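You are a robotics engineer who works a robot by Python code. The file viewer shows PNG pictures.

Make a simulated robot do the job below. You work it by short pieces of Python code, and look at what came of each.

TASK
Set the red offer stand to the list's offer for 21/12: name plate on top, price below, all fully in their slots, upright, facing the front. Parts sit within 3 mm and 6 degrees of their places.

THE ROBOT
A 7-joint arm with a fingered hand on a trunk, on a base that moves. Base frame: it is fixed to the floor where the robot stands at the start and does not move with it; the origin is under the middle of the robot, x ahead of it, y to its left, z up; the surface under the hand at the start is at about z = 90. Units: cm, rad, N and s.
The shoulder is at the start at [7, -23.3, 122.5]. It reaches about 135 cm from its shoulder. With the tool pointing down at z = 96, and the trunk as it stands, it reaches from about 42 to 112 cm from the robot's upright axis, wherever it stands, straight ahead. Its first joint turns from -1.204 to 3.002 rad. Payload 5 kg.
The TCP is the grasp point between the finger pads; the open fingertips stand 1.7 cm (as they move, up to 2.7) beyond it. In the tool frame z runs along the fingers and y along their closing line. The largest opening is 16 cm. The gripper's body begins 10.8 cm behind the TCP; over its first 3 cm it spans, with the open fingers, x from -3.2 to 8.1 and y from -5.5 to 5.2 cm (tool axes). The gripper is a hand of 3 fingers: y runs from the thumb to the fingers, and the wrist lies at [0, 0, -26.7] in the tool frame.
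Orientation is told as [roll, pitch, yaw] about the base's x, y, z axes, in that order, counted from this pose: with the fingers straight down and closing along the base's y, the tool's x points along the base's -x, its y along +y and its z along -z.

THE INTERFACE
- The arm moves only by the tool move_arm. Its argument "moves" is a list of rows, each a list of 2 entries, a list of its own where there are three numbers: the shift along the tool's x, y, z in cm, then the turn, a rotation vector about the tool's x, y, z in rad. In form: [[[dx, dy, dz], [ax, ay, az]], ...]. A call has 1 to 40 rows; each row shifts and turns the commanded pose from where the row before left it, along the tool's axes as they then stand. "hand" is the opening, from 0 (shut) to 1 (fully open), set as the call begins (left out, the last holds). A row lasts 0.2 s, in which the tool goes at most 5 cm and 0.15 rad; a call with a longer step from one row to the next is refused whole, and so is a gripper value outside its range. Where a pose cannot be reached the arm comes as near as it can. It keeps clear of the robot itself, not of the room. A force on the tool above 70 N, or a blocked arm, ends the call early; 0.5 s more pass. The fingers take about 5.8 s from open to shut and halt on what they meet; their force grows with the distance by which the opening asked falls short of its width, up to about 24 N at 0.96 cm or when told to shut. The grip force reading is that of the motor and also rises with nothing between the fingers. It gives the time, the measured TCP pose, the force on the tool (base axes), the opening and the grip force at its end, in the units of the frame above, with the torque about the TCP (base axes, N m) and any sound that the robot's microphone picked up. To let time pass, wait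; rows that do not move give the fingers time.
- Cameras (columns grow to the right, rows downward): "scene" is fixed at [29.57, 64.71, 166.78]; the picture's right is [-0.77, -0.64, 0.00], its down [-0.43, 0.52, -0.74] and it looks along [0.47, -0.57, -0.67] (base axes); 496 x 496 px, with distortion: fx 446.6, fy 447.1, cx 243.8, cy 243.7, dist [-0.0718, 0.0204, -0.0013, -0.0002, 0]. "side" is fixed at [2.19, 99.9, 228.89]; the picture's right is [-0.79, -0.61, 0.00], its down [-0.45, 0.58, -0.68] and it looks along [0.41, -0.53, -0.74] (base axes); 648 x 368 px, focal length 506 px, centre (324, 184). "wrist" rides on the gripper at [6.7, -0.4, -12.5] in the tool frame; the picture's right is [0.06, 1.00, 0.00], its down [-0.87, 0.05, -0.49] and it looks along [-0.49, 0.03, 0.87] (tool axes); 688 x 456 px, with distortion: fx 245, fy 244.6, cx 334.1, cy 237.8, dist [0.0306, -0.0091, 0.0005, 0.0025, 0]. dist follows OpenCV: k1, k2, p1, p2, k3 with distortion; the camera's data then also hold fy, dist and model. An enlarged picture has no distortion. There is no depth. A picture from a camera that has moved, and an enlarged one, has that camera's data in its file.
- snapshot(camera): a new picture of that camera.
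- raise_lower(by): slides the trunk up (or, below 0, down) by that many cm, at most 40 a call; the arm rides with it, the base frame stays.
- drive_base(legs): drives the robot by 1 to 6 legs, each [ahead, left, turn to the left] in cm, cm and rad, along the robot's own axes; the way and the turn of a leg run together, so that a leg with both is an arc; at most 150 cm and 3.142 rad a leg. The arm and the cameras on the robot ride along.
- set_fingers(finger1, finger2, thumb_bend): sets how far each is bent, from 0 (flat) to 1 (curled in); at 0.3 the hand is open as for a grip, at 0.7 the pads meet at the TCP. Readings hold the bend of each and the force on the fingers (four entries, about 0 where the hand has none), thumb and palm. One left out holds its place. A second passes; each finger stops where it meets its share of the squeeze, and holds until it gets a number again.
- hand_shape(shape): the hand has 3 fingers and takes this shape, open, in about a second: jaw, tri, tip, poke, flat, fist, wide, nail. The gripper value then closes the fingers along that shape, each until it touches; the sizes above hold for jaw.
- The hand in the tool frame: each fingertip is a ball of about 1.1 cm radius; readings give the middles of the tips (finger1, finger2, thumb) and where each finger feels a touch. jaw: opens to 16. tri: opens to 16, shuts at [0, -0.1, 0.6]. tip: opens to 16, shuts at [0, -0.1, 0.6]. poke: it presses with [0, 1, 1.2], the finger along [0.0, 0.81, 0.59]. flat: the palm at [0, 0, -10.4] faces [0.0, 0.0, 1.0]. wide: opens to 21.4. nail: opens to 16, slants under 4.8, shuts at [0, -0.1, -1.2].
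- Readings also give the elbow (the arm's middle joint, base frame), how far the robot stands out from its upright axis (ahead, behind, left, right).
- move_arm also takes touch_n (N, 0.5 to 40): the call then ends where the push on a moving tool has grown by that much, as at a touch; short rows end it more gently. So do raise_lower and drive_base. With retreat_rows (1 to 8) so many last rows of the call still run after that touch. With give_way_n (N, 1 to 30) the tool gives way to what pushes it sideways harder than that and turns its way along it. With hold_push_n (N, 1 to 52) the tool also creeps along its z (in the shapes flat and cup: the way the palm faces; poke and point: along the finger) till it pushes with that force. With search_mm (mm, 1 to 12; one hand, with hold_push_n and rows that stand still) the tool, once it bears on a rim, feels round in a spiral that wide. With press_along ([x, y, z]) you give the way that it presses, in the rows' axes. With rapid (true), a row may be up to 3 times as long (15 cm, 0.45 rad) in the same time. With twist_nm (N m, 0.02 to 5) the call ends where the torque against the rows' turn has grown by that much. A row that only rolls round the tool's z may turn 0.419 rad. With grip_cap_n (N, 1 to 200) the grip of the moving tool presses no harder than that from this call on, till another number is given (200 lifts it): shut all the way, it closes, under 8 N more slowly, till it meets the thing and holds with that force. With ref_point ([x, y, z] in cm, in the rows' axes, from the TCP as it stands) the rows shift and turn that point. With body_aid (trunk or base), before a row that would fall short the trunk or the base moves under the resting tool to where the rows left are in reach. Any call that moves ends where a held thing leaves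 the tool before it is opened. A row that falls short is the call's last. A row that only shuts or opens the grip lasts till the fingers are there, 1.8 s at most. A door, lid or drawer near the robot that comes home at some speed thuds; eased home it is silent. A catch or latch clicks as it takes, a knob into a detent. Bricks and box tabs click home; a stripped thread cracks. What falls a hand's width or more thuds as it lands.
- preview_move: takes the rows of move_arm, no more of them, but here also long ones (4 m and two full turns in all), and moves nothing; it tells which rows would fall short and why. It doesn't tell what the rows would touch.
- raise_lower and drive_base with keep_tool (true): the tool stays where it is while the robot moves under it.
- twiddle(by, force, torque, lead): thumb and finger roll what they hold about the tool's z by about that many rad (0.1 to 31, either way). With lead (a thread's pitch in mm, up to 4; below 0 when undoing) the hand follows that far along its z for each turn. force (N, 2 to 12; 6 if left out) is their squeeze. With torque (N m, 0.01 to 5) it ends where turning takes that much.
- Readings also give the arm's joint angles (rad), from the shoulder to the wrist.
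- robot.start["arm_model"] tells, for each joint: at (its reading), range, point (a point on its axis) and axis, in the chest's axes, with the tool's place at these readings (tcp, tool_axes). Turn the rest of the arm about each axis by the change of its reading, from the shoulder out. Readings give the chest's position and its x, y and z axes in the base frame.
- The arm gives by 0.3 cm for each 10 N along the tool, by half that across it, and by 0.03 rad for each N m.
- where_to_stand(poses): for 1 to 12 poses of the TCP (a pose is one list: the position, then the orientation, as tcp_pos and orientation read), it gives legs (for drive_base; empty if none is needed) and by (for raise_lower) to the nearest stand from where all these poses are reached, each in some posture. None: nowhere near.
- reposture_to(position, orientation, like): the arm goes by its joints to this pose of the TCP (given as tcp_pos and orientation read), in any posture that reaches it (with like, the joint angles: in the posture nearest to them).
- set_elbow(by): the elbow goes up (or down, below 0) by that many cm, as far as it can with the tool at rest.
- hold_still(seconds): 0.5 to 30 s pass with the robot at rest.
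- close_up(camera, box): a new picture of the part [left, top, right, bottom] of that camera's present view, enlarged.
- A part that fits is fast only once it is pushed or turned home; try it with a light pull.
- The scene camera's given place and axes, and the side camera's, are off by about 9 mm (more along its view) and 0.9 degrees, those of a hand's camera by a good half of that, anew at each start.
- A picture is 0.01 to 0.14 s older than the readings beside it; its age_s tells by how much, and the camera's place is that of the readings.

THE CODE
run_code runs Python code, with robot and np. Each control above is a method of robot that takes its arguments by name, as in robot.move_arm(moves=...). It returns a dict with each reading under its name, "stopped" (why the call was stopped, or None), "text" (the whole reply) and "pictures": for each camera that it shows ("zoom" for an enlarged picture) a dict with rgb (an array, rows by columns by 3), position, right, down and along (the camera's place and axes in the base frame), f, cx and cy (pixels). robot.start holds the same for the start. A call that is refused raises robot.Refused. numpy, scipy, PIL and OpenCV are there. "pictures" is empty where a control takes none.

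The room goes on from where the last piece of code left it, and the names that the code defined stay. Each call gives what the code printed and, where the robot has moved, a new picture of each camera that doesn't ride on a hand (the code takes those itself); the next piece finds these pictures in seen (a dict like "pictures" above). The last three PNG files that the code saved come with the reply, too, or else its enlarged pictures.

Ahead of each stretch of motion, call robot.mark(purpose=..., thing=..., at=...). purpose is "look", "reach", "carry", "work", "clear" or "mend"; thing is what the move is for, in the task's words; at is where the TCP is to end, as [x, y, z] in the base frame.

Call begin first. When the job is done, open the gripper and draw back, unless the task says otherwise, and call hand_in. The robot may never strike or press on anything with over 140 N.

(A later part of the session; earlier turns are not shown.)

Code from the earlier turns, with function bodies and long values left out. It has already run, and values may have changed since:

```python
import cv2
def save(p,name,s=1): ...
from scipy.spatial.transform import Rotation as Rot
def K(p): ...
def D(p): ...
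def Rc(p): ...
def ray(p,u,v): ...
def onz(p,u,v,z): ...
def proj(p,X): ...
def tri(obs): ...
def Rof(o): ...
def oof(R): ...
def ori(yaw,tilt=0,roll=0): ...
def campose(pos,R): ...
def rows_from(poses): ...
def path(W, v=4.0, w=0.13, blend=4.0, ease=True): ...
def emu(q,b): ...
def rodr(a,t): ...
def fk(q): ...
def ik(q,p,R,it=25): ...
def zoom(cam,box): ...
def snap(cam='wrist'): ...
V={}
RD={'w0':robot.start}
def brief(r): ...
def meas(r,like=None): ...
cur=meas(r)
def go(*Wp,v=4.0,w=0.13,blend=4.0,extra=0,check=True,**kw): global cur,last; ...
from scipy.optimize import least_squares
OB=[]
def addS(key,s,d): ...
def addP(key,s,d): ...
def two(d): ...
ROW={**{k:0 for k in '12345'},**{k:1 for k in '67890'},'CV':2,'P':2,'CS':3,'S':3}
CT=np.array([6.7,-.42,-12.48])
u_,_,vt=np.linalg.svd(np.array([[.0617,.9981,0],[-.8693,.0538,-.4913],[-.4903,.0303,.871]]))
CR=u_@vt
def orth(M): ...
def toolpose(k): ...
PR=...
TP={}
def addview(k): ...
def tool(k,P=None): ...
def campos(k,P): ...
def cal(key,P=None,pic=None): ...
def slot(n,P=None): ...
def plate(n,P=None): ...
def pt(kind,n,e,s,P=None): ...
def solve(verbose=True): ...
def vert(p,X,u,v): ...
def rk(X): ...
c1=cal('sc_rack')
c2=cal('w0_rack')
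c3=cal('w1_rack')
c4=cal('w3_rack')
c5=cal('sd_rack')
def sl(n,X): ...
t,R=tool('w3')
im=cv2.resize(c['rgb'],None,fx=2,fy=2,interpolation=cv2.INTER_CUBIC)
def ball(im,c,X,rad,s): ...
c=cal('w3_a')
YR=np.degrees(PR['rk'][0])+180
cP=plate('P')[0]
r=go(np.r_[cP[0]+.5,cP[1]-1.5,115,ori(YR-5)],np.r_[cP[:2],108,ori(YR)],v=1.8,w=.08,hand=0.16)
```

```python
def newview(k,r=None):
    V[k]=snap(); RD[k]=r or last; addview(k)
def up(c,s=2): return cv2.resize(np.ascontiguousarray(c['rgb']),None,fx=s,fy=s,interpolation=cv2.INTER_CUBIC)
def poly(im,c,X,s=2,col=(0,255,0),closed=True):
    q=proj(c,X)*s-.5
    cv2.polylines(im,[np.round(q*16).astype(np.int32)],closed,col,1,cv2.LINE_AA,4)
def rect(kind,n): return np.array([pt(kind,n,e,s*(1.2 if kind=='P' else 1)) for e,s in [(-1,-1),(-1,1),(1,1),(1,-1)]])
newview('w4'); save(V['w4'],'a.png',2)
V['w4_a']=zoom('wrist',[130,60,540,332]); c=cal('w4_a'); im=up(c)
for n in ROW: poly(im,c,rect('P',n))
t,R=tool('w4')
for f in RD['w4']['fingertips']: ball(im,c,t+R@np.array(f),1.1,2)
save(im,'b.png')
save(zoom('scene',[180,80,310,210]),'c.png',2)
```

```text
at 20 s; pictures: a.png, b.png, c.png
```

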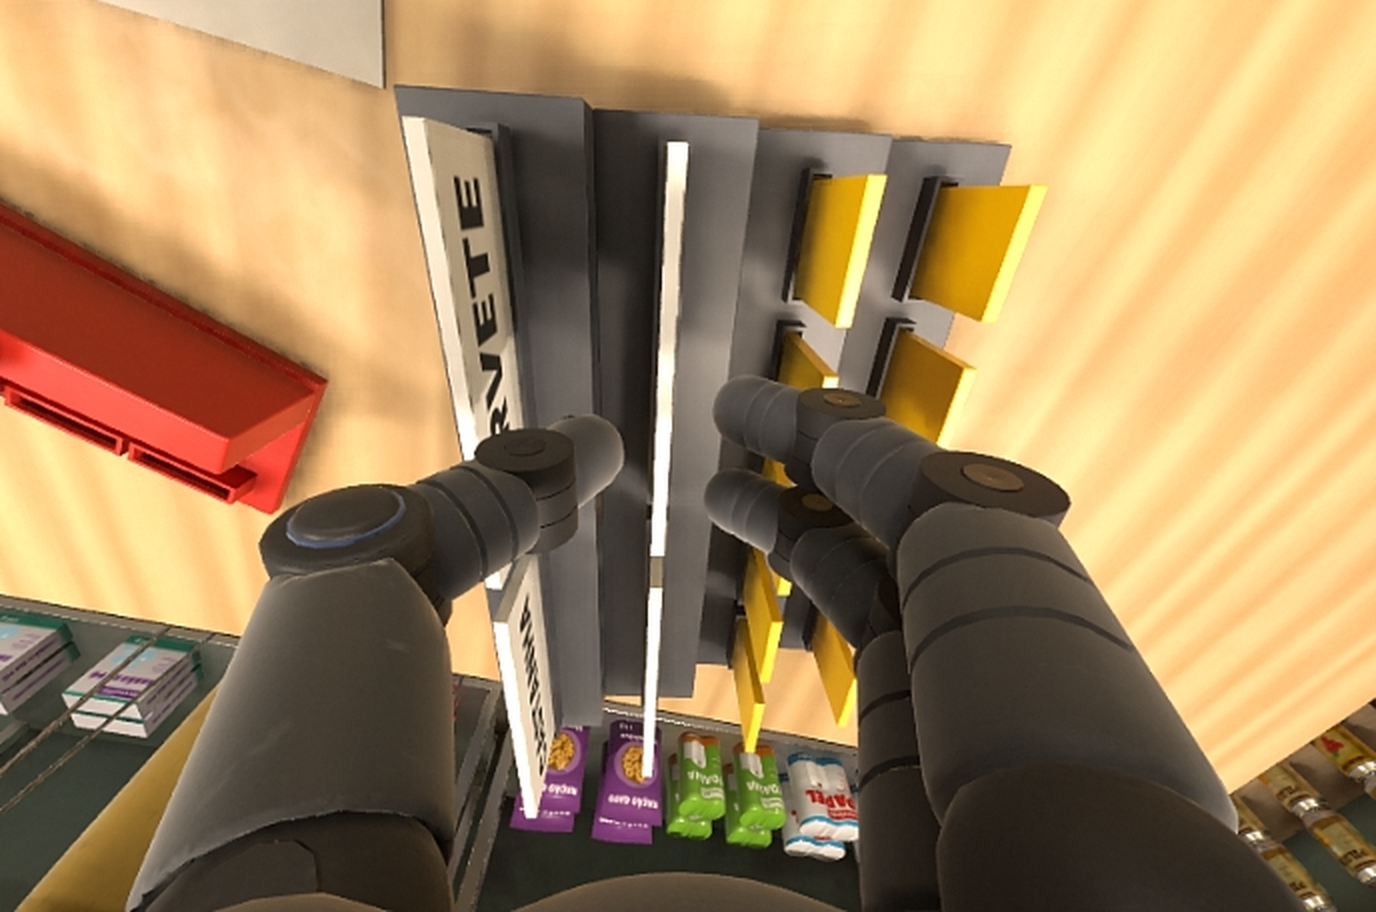

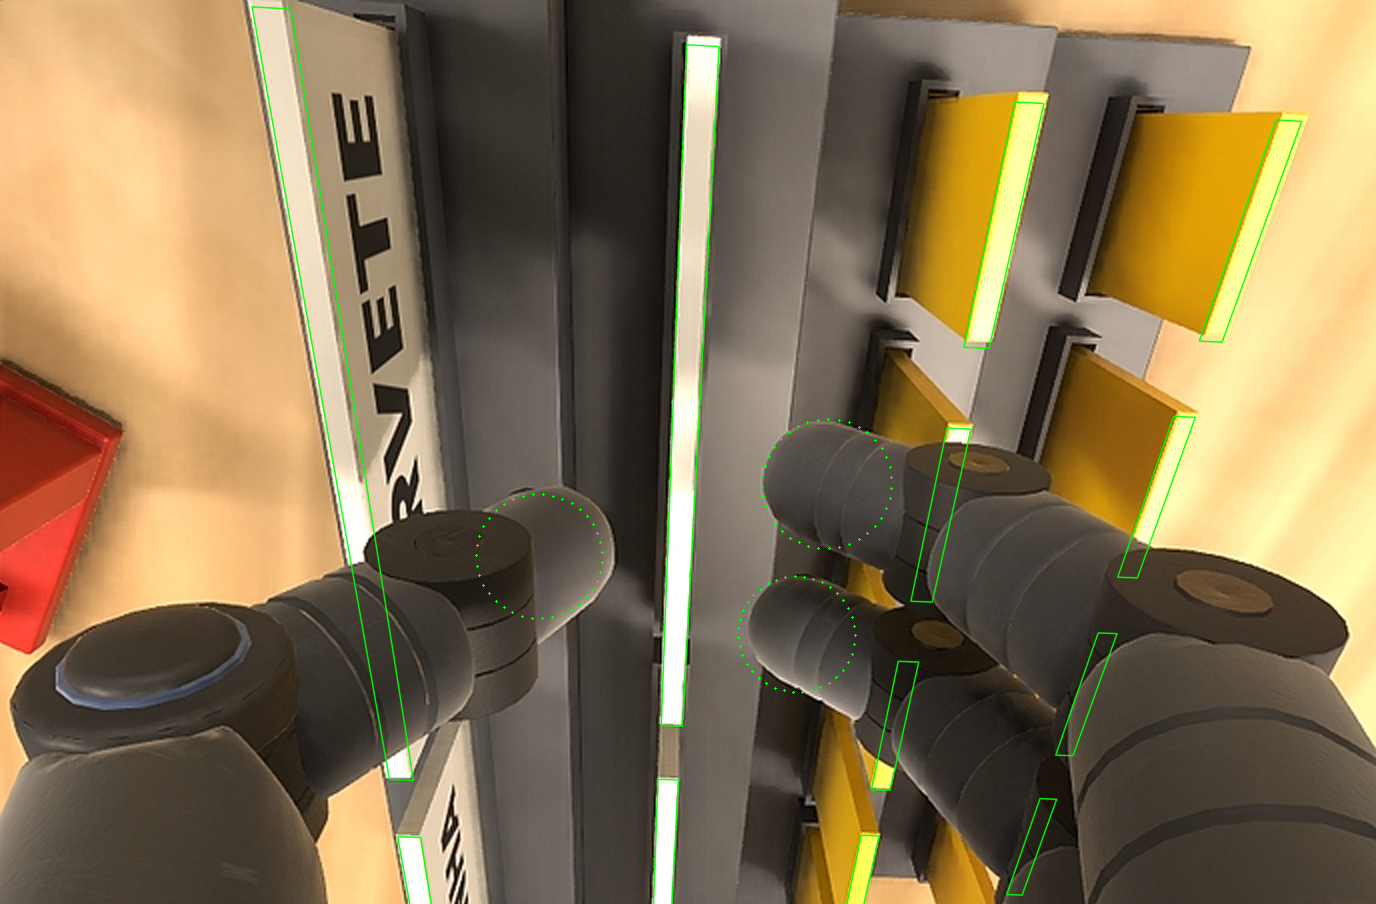

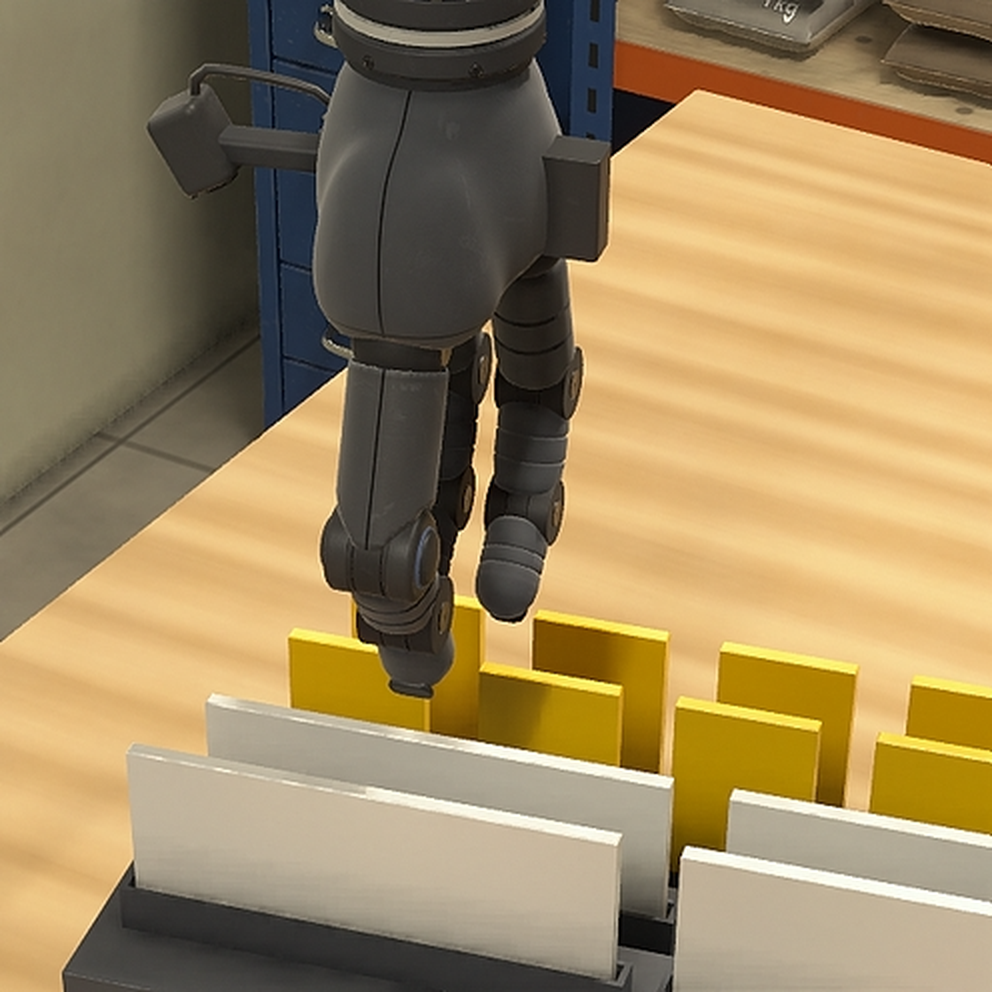

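```python
addP('w4_a',2,{'P':[(1,704,37),(-1,672,726)],'CV':[(1,668,779)],'S':[(-1,399,779)],'CS':[(1,409,837)],'0':[(1,1033,93),(-1,979,342)],'5':[(1,1294,114),(-1,1214,337)],'4':[(1,1188,414)],'9':[(1,960,425)],'8':[(-1,882,789)],'7':[(1,871,834)]})
solve(False); print(PR['he'],PR['vw4'],plate('P')[0],PR['st'],PR['rk'])
def tcam(key):
    c=cal(key); t,R=tool(key.split('_')[0]); c.update(position=R.T@(c['position']-t),right=R.T@c['right'],down=R.T@c['down'],along=R.T@c['along']); return c
def onax(p,u,v,ax,val):
    o,d=ray(p,u,v); return o+d*(val-o[ax])/d[ax]
c=tcam('w4_a')
for uv in [(12,690),(155,685),(298,680),(364,548),(448,546),(532,545)]: print(onax(c,uv[0]/2,uv[1]/2,0,1.35))
for uv in [(1348,635),(1228,610),(1050,482),(978,472)]: print(onax(c,uv[0]/2,uv[1]/2,0,2.7))
t,R=tool('w4'); print(R.T@(plate('P')[0]-t),R.T@plate('P')[1],R.T@[0,0,1])
```

```text
[ 0.044  0.068 -0.079  0.001  0.001 -0.012] [-0.037 -0.017 -0.044 -0.     0.    -0.   ] [ 88.999  -6.704 102.587] [77.628 28.997  1.409] [0.403 2.487 7.983]
[ 1.35  -6.994 -5.699]
[ 1.35  -5.649 -5.525]
[ 1.35  -4.241 -5.342]
[ 1.35  -4.59  -2.216]
[ 1.35  -3.463 -2.043]
[ 1.35  -2.294 -1.896]
[ 2.7    6.408 -5.752]
[ 2.7    5.434 -5.351]
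[ 2.7    4.92  -1.941]
[ 2.7    3.992 -1.681]
[ 0.172 -0.027  5.483] [ 1.    -0.005 -0.003] [-0.003 -0.001 -1.   ]
at 20 s; pictures: none, as the robot has not moved
```

```python
cP=plate('P')[0]
Z=[[0,0,0],[0,0,0]]
def still(n=1,**kw):
    global last
    last=robot.move_arm(moves=[Z]*n,**kw); brief(last); return last
r=go(np.r_[cP[:2],101.6,ori(YR)],v=1.6,hand=0.11)
assert not r['stopped'] and max(r['finger forces'])<1, r['text']
newview('w5'); V['w5_a']=zoom('wrist',[60,0,620,371])
r=still(2,hand=0.0,grip_cap_n=12)
print(r['text'])
newview('w6'); V['w6_a']=zoom('wrist',[60,0,620,371]); c=cal('w6_a'); im=up(c)
for n in ROW: poly(im,c,rect('P',n))
save(V['w5_a'],'a.png',2); save(im,'b.png')
save(zoom('scene',[185,130,295,240]),'c.png',2)
```

```text
t 21.6 stop None pos [88.73, -6.55, 101.74] ori [  -0.06   -0.11 -157.22] F [-0.4, -0.2, -0.2] T [0.01, -0.02, -0.04] open 1.77 grip 0.0
   err [-0.269  0.154  0.14 ] [-0.057 -0.115 -0.289] 6 rows
t 23.0 stop None pos [88.73, -6.56, 101.76] ori [  -0.06    0.   -157.22] F [0.9, -1.0, -0.3] T [0.02, 0.03, -0.02] open 0.28 grip 12.0
time: 23.0
tcp_pos: [88.73, -6.56, 101.76]
orientation: [-0.001, 0.0, -2.744]
wrist_force: [0.9, -1.0, -0.3]
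mean force: [0.25, 0.0, 0.25]
wrist_torque: [0.02, 0.03, -0.02]
opening: 0.28
grip_force: 12.0
shape: jaw
bend: [0.7, 0.7, 0.69]
finger forces: [5.5, 5.5, 0.0, 0.1, 10.7, 0.1]
fingertips: [[1.48, 1.09, 0.56], [-1.49, 1.18, 0.62], [-0.05, -1.24, 0.33]]
touch: [[1.51, 0.23, 0.61], [-1.49, 0.35, 0.51], [-0.01, -0.42, 0.43]]
joint angles: [1.969, 0.592, -2.211, 1.74, -1.117, 0.253, -2.442]
elbow: [61.09, -35.17, 154.96]
joints allow a turn about the tool's z of: [5.411, -0.524]
trunk travel left (down, up): [-77.5, 16.5]
robot x, y, heading: [8.85, 16.82, -0.004]
stands out: [88.3, 28.0, 28.0, 62.7]
chest position: [9.72, 16.57, 138.42]
chest axes: [[1.0, -0.0023, -0.005], [0.0023, 1.0, 0.0039], [0.005, -0.0039, 1.0]]
at 23 s; pictures: scene, side, a.png, b.png, c.png
```

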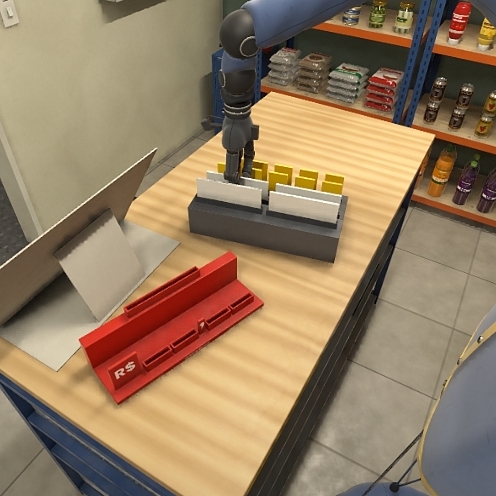

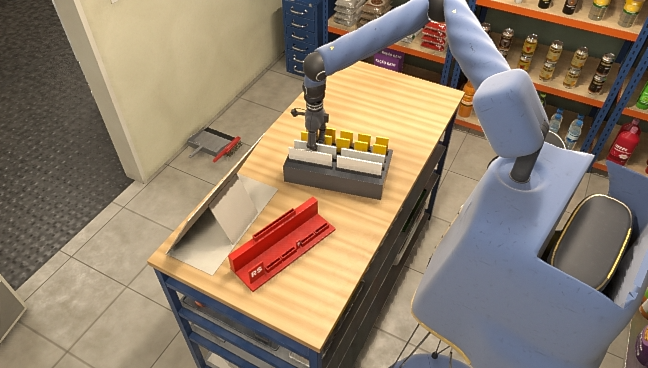

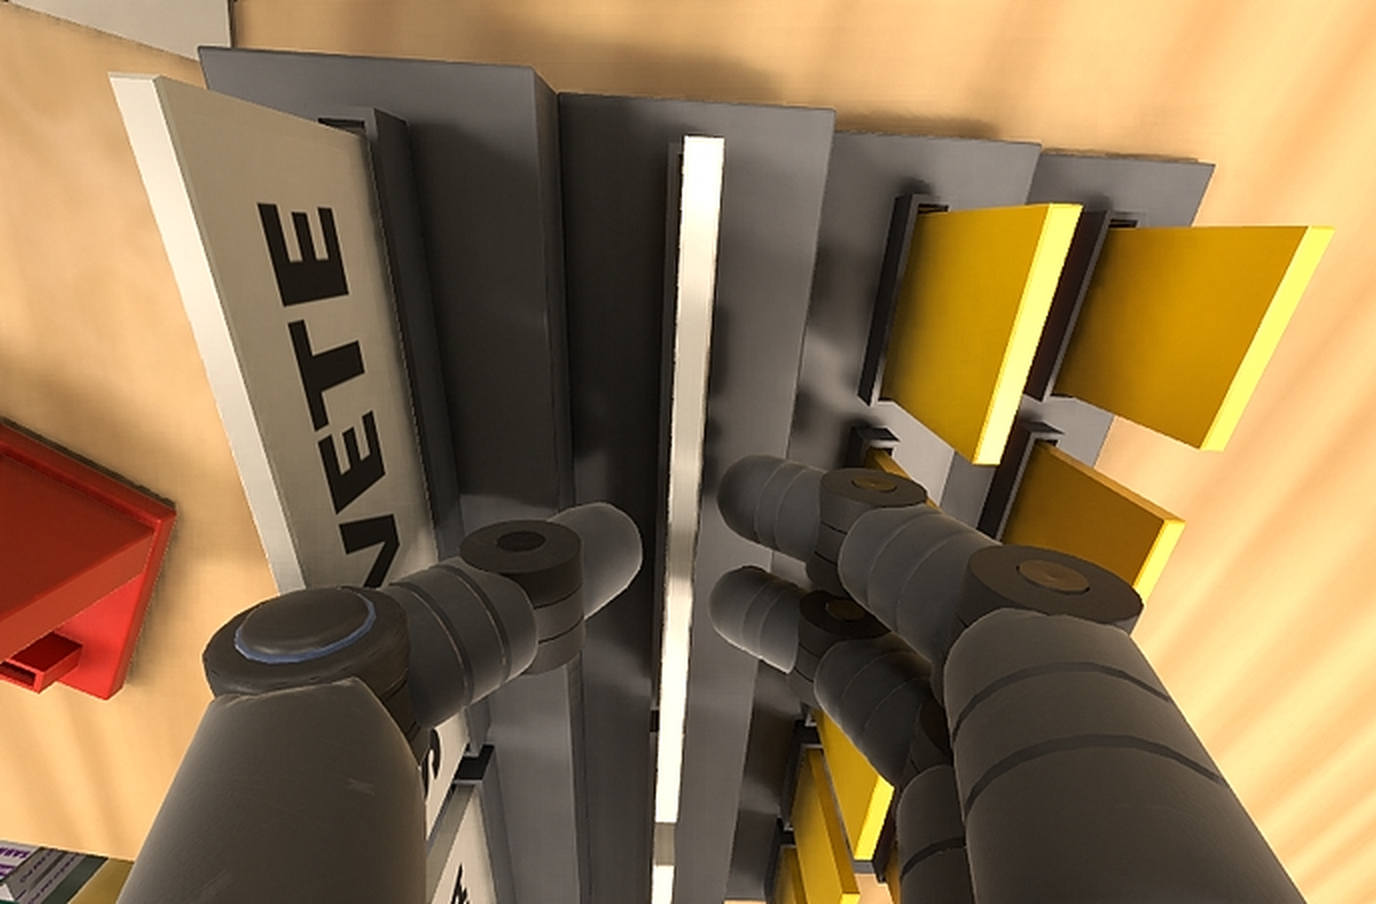

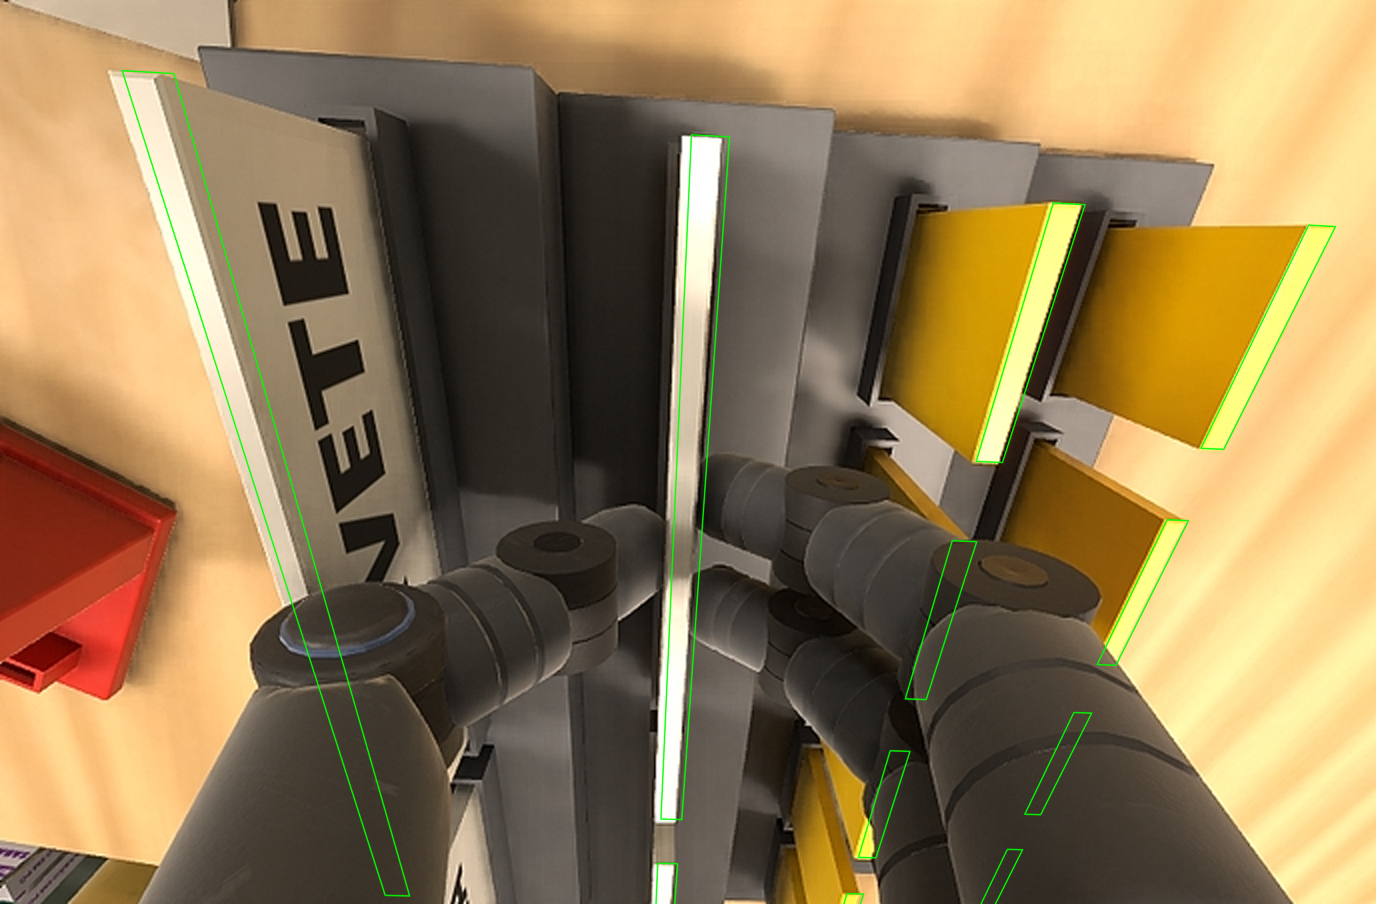

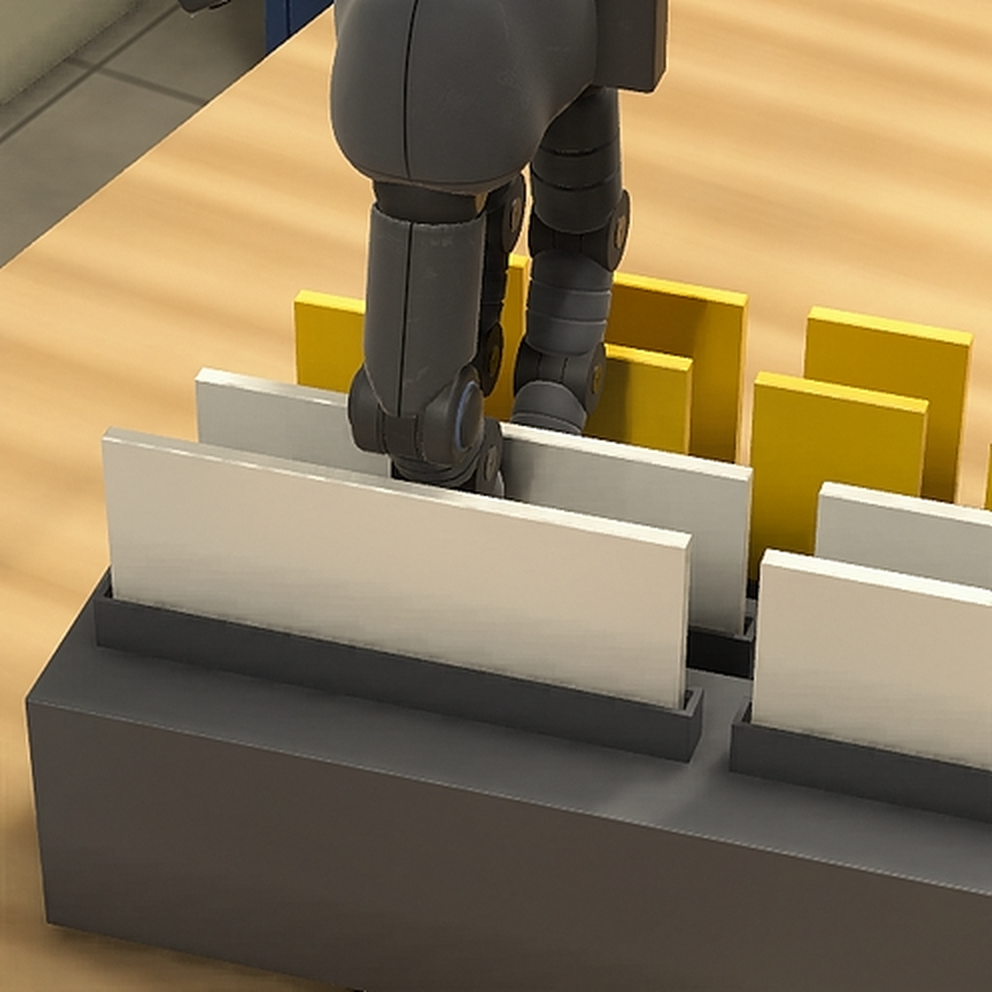

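```python
addP('w5_a',2,{'P':[(1,704,137),(-1,666,822)],'CV':[(1,663,866)],'S':[(1,135,74)],'0':[(1,1067,204),(-1,986,464)],'5':[(1,1320,226),(-1,1212,449)],'4':[(1,1175,519)],'8':[(-1,865,859)],'7':[(1,850,894)]})
solve(False); print(PR['he'],PR['vw5'],plate('P')[0],PR['st'],PR['sn'])
t,R=tool('w5'); print('true-cmd',t-cur[:3],np.degrees(oof(R)), 'plate top in tool',R.T@(plate('P')[0]-t))
cur=cur+np.r_[-.18,.05,.12,0,0,np.radians(-.2)]
YS=np.degrees(PR['st'][2]); cN=slot('N')[0]
off=Rof(ori(YS))@np.r_[(R.T@(plate('P')[0]-t))[:2],0]
tg=cN-off; print(tg)
robot.mark(purpose='carry',thing='PANETONE name plate',at=[float(tg[0]),float(tg[1]),104.2])
r=go(np.r_[cur[:2],116.5,cur[3:]],np.r_[tg[:2],114,ori(YS)],np.r_[tg[:2],107.8,ori(YS)],v=3.0,blend=4)
print(r['text'])
newview('w7'); V['w7_a']=zoom('wrist',[60,0,620,371]); c=cal('w7_a'); im=up(c)
for n in 'NABCD': poly(im,c,rect('S',n))
save(im,'a.png'); V['sc_7']=zoom('scene',[100,205,220,325]); save(V['sc_7'],'b.png',3); V['sd_7']=zoom('side',[210,175,340,249]); save(V['sd_7'],'c.png',2)
```

```text
[ 0.044  0.1   -0.071  0.002  0.001 -0.012] [ 0.034 -0.061 -0.027 -0.     0.     0.   ] [ 88.975  -6.69  102.606] [77.646 29.006  1.408] [  8.424   0.725 100.344]
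true-cmd [-0.173  0.028  0.076] [  -0.098   -0.173 -157.235] plate top in tool [ 0.13   0.068 -0.93 ]
[ 77.735  29.123 100.344]
t 28.2 stop None pos [77.61, 29.0, 107.66] ori [ 0.4  -0.23 81.02] F [0.5, -1.7, -0.3] T [0.0, 0.03, 0.03] open 0.28 grip 11.9
   err [-0.125 -0.123 -0.14 ] [ 0.401 -0.229  0.358] 24 rows
time: 28.2
tcp_pos: [77.61, 29.0, 107.66]
orientation: [0.007, -0.004, 1.414]
wrist_force: [0.5, -1.7, -0.3]
wrist_torque: [0.0, 0.03, 0.03]
opening: 0.28
grip_force: 11.9
shape: jaw
bend: [0.7, 0.7, 0.69]
finger forces: [5.5, 5.5, 0.0, 0.1, 11.0, 0.0]
fingertips: [[1.48, 1.09, 0.56], [-1.49, 1.18, 0.62], [-0.05, -1.24, 0.33]]
touch: [[1.48, 0.3, 0.56], [-1.42, 0.27, 0.64], [-0.06, -0.3, 0.51]]
joint angles: [1.95, 0.141, -1.941, 1.791, -1.182, 0.3, 0.225]
elbow: [68.68, -10.51, 157.86]
joints allow a turn about the tool's z of: [2.793, -3.491]
trunk travel left (down, up): [-77.5, 16.5]
robot x, y, heading: [8.85, 16.82, -0.004]
stands out: [75.7, 28.0, 28.0, 36.0]
chest position: [9.7, 16.74, 138.45]
chest axes: [[1.0, -0.0022, -0.0052], [0.0022, 1.0, 0.0018], [0.0052, -0.0018, 1.0]]
at 28 s; pictures: scene, side, a.png, b.png, c.png
```

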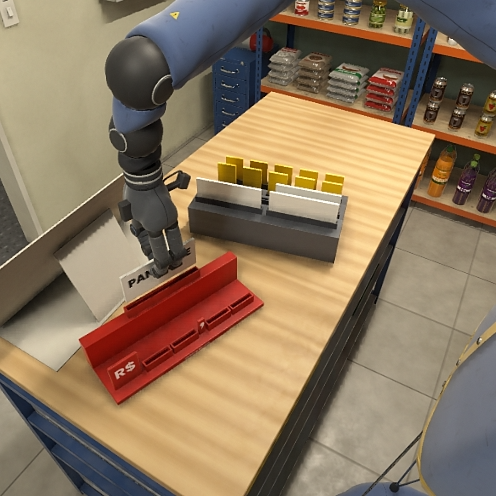

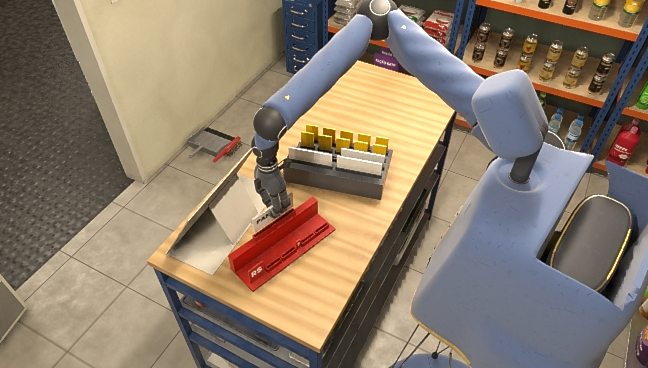

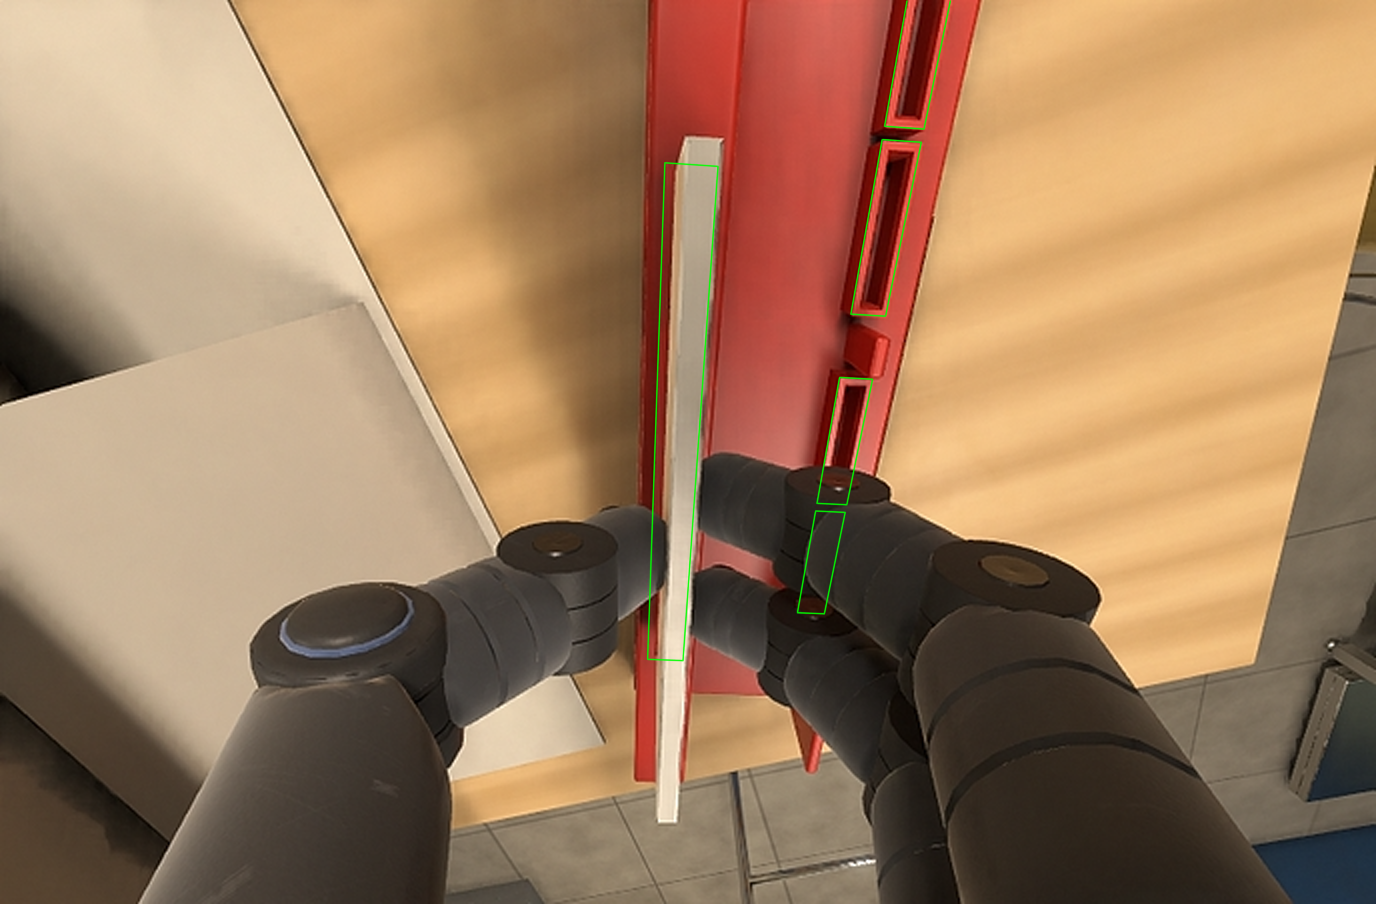

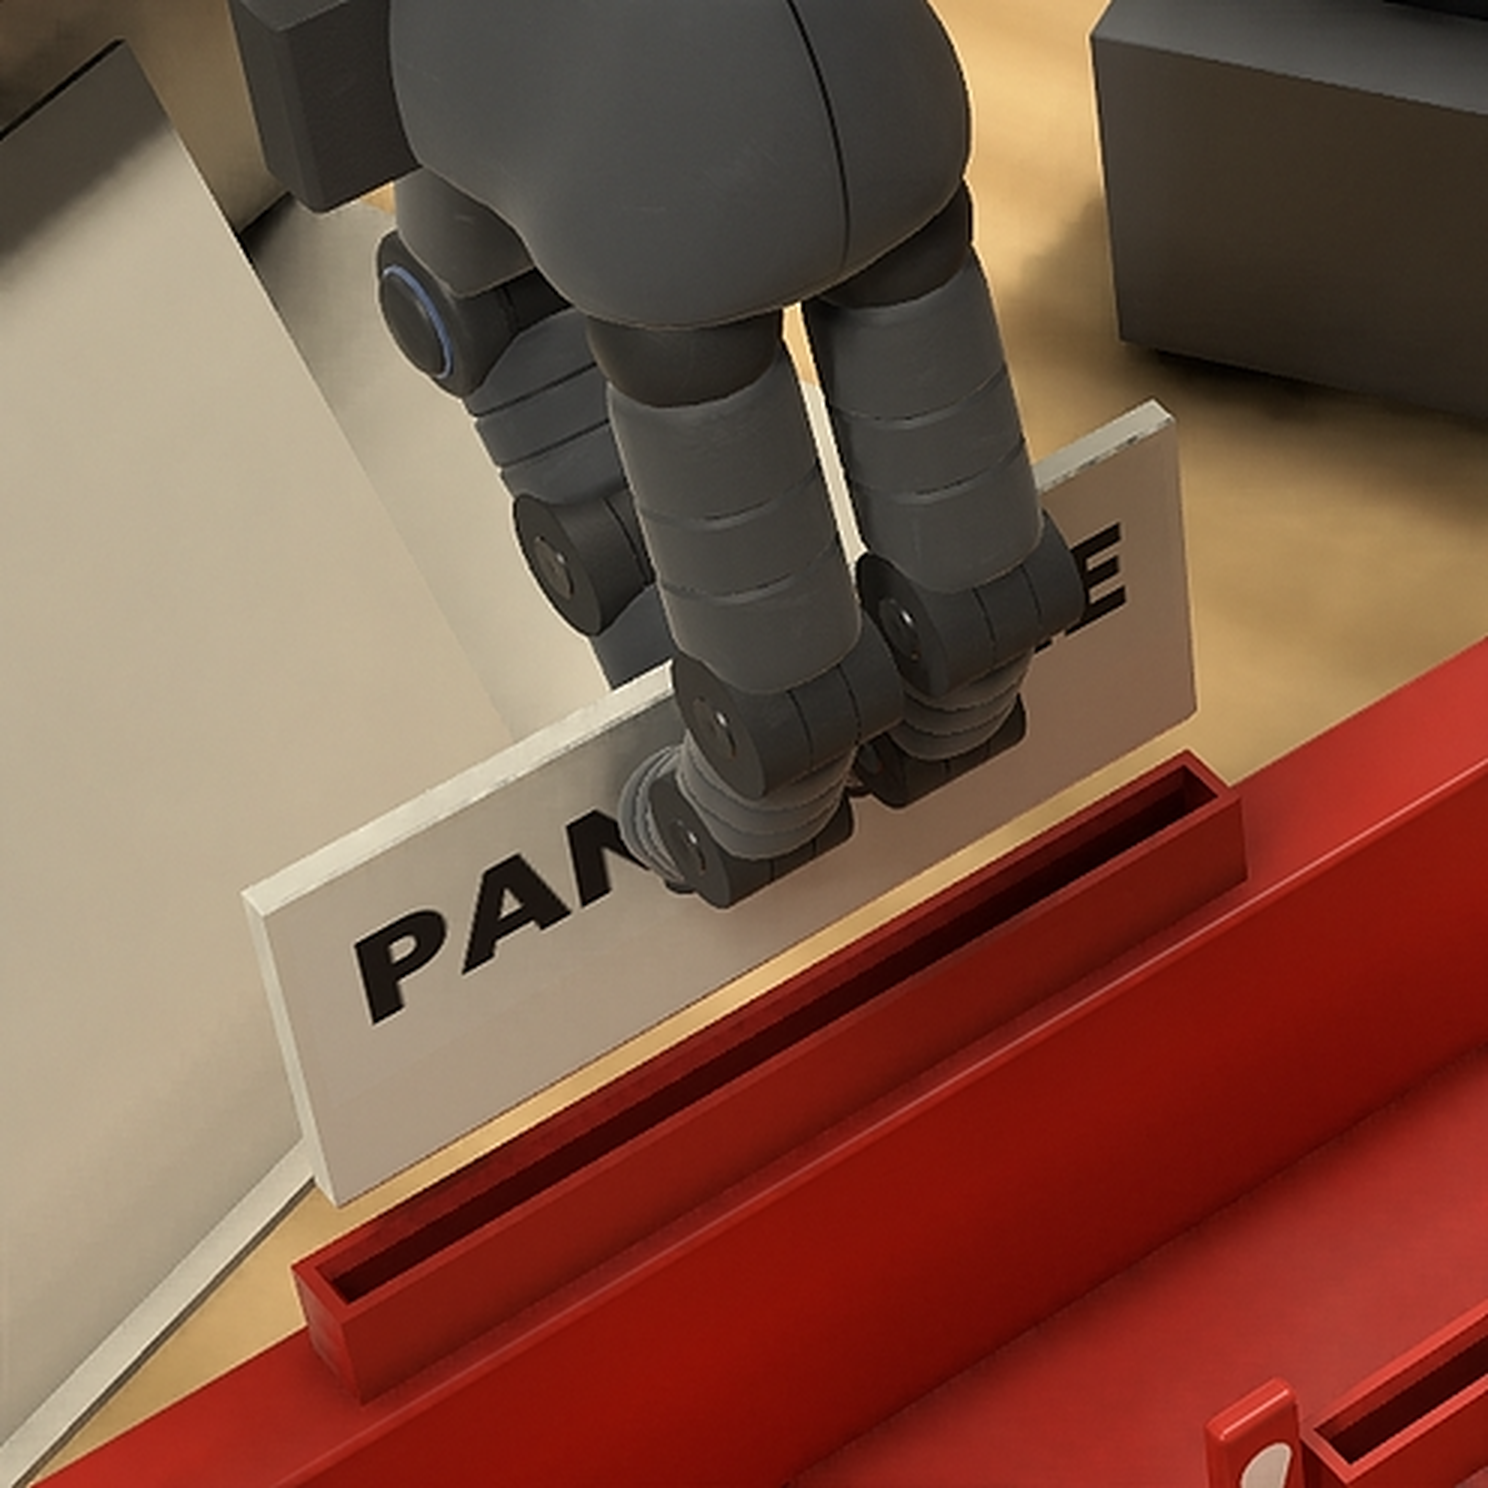

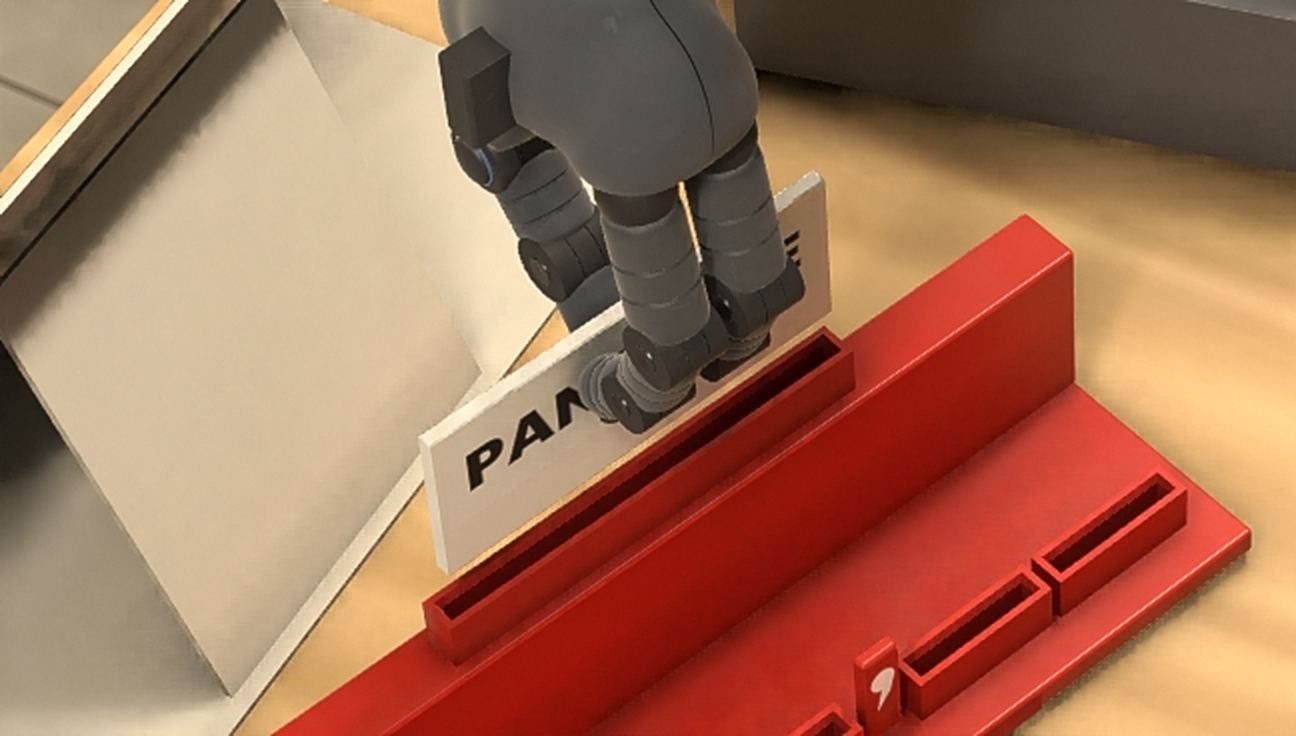

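```python
V['w7_b']=zoom('wrist',[300,35,460,141]); save(V['w7_b'],'a.png',2)
V['w7_c']=zoom('wrist',[255,240,415,346]); save(V['w7_c'],'b.png',2)
```

```text
at 28 s; pictures: a.png, b.png
```

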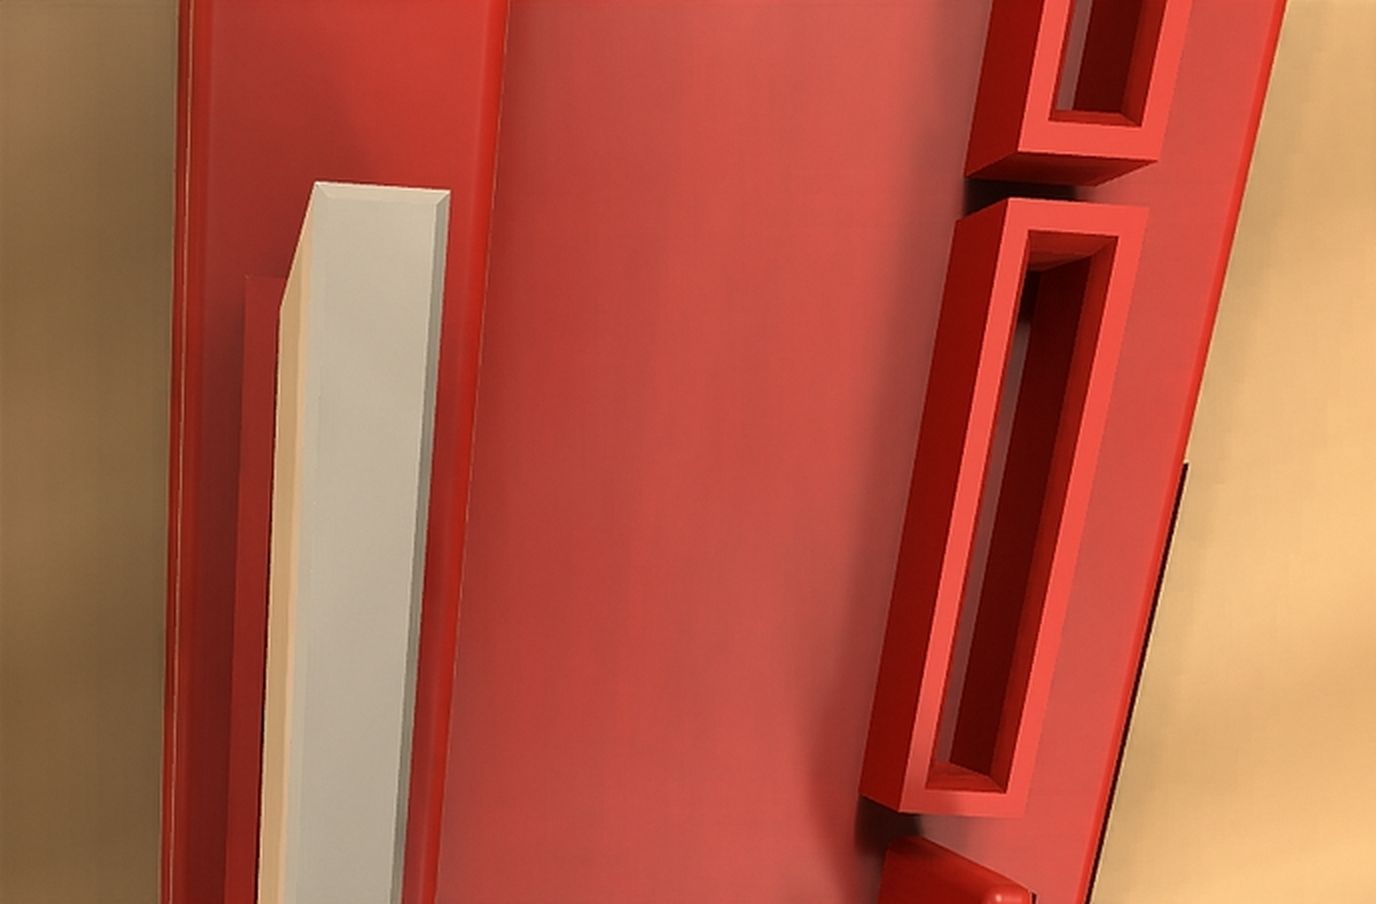

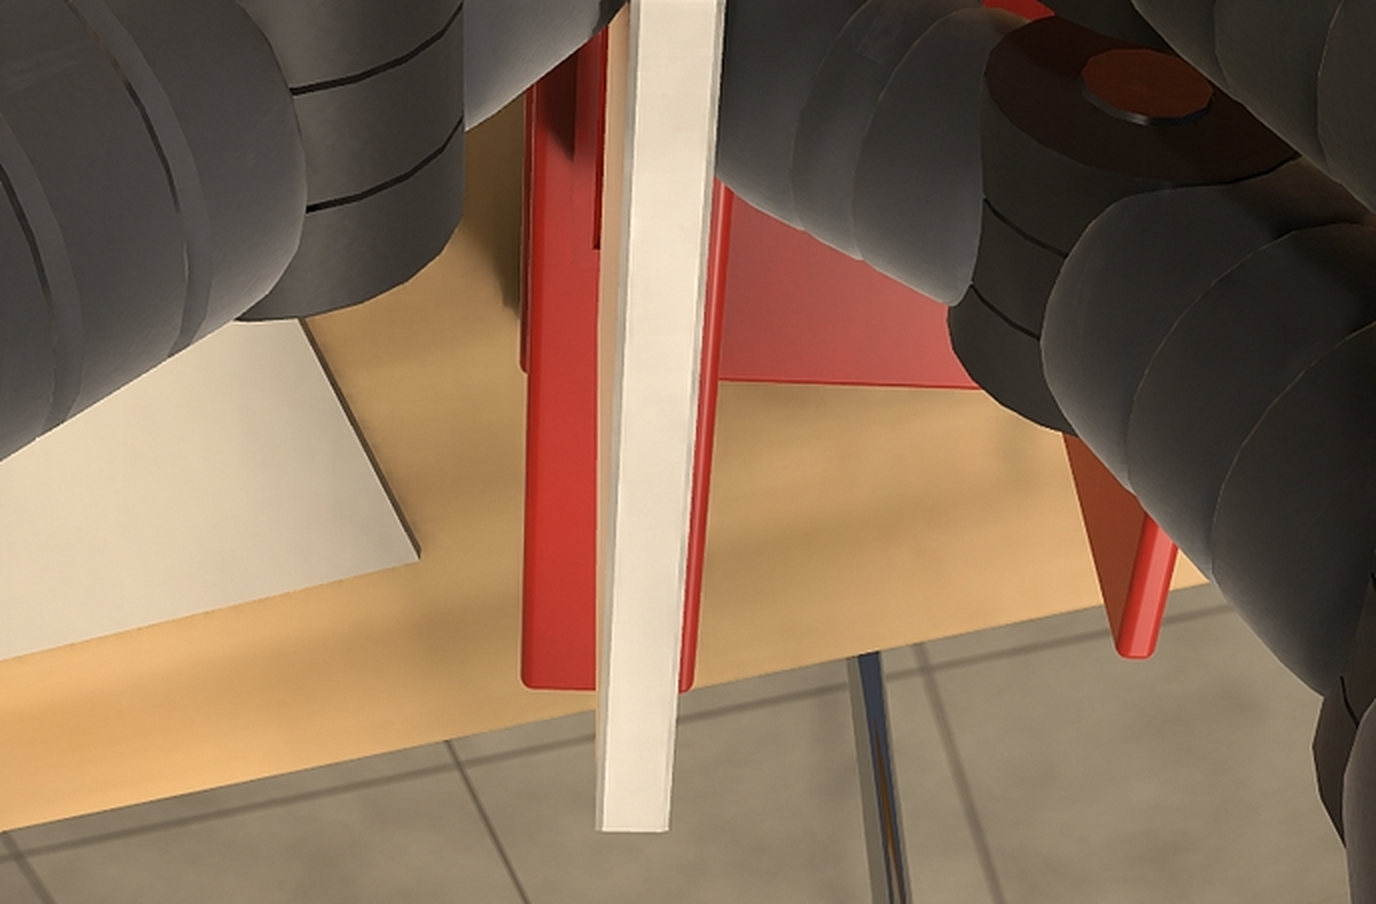

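```python
addS('sc_7',3,dict(N=[(1,-1,291,1268),(1,1,341,1324),(-1,-1,1185,750),(-1,1,1241,797)]))
addS('sd_7',2,dict(N=[(1,-1,423,601),(1,1,449,626),(-1,-1,824,326),(-1,1,853,348)]))
addS('w7_b',2,dict(D=[(1,-1,1017,151),(1,1,1158,160)],C=[(-1,-1,1009,197),(-1,1,1149,207),(1,-1,900,811),(1,1,1023,817)],N=[(-1,-1,247,275)]))
addS('w7_c',2,dict(N=[(1,-1,593,248)]))
solve(False); print(PR['he'],PR['vw7'],PR['st'],PR['sn'],PR['sg'])
DIM={'N':(7.99,.3,6.8),'d':(2.49,.3,8.6)}
def heldpts(x,n,es):
    L,T,H=DIM['N' if n=='N' else 'd']; H=H+x[6]; c0,u,f,_,_=slot(n); S=np.array([u,f,[0,0,1]]).T
    es=np.atleast_2d(np.array(es,float)); return c0+(x[:3]+(es*[L,T,H])@Rot.from_rotvec(x[3:6]).as_matrix().T)@S.T
def fitheld(n,cs,ls=()):
    C={k:cal(k) for k in set([c[0] for c in cs]+[l[0] for l in ls])}
    def res(x):
        e=[proj(C[k],heldpts(x,n,es))[0]-np.array(uv)/s for k,s,es,uv in cs]
        for k,s,ea,eb,uv in ls:
            a,b=proj(C[k],heldpts(x,n,[ea,eb])); d=(b-a)/np.linalg.norm(b-a); w=np.array(uv)/s-a; e.append([d[0]*w[1]-d[1]*w[0]])
        return np.r_[np.concatenate(e),x[6]/.1]
    s=least_squares(res,np.r_[0,0,1.5,0,0,0,0.],loss='soft_l1',f_scale=1.5); x=s.x
    print('bottom centre (along, front, up)',x[:3],'roll,pitch,yaw',np.degrees(x[3:6]),'dH',round(x[6],3),'\nres',s.fun.round(1)); return x
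x7=fitheld('N',[('w7_b',2,(-1,-1,1),(315,181)),('w7_b',2,(-1,1,1),(450,190)),('w7_b',2,(-1,-1,0),(280,305)),('w7_c',2,(1,-1,1),(597,831)),('w7_c',2,(1,1,1),(669,832)),
 ('sc_7',3,(1,-1,1),(241,893)),('sc_7',3,(1,1,1),(264,916)),('sc_7',3,(1,1,0),(337,1208)),('sc_7',3,(1,-1,0),(316,1186)),('sc_7',3,(-1,-1,1),(1153,398)),('sc_7',3,(-1,1,1),(1175,418)),('sc_7',3,(-1,1,0),(1197,713)),
 ('sd_7',2,(1,-1,1),(418,436)),('sd_7',2,(1,1,0),(447,574)),('sd_7',2,(-1,-1,1),(815,171)),('sd_7',2,(-1,1,0),(831,310))],
 [('w7_b',2,(-1,-1,0),(1,-1,0),(258,900)),('w7_c',2,(-1,-1,0),(1,-1,0),(608,30)),('w7_c',2,(-1,-1,0),(1,-1,0),(600,250))])
```

```text
[ 0.039  0.092 -0.142  0.001  0.001 -0.012] [ 0.026  0.012  0.13  -0.    -0.001 -0.001] [77.611 29.004  1.409] [  8.426   0.732 100.354] [  2.948   7.806  93.239   7.498   1.215  -7.179 -13.471]
bottom centre (along, front, up) [-0.101 -0.169  1.765] roll,pitch,yaw [-1.265  0.044  0.243] dH -0.083 
res [ 0.6 -0.2  0.5 -0.4 -0.4  2.4  0.1 -1.5  0.4 -1.8 -1.4 -1.9 -1.8 -1.4 -0.7  0.4 -0.6 -0.3 -1.2 -1.5 -0.8 -1.4 -0.8 -0.5 -0.8 -1.3  0.4  1.  -1.6
 -2.2 -0.2  0.1 -0.3  0.7  0.6 -0.8]
at 28 s; pictures: none, as the robot has not moved
```

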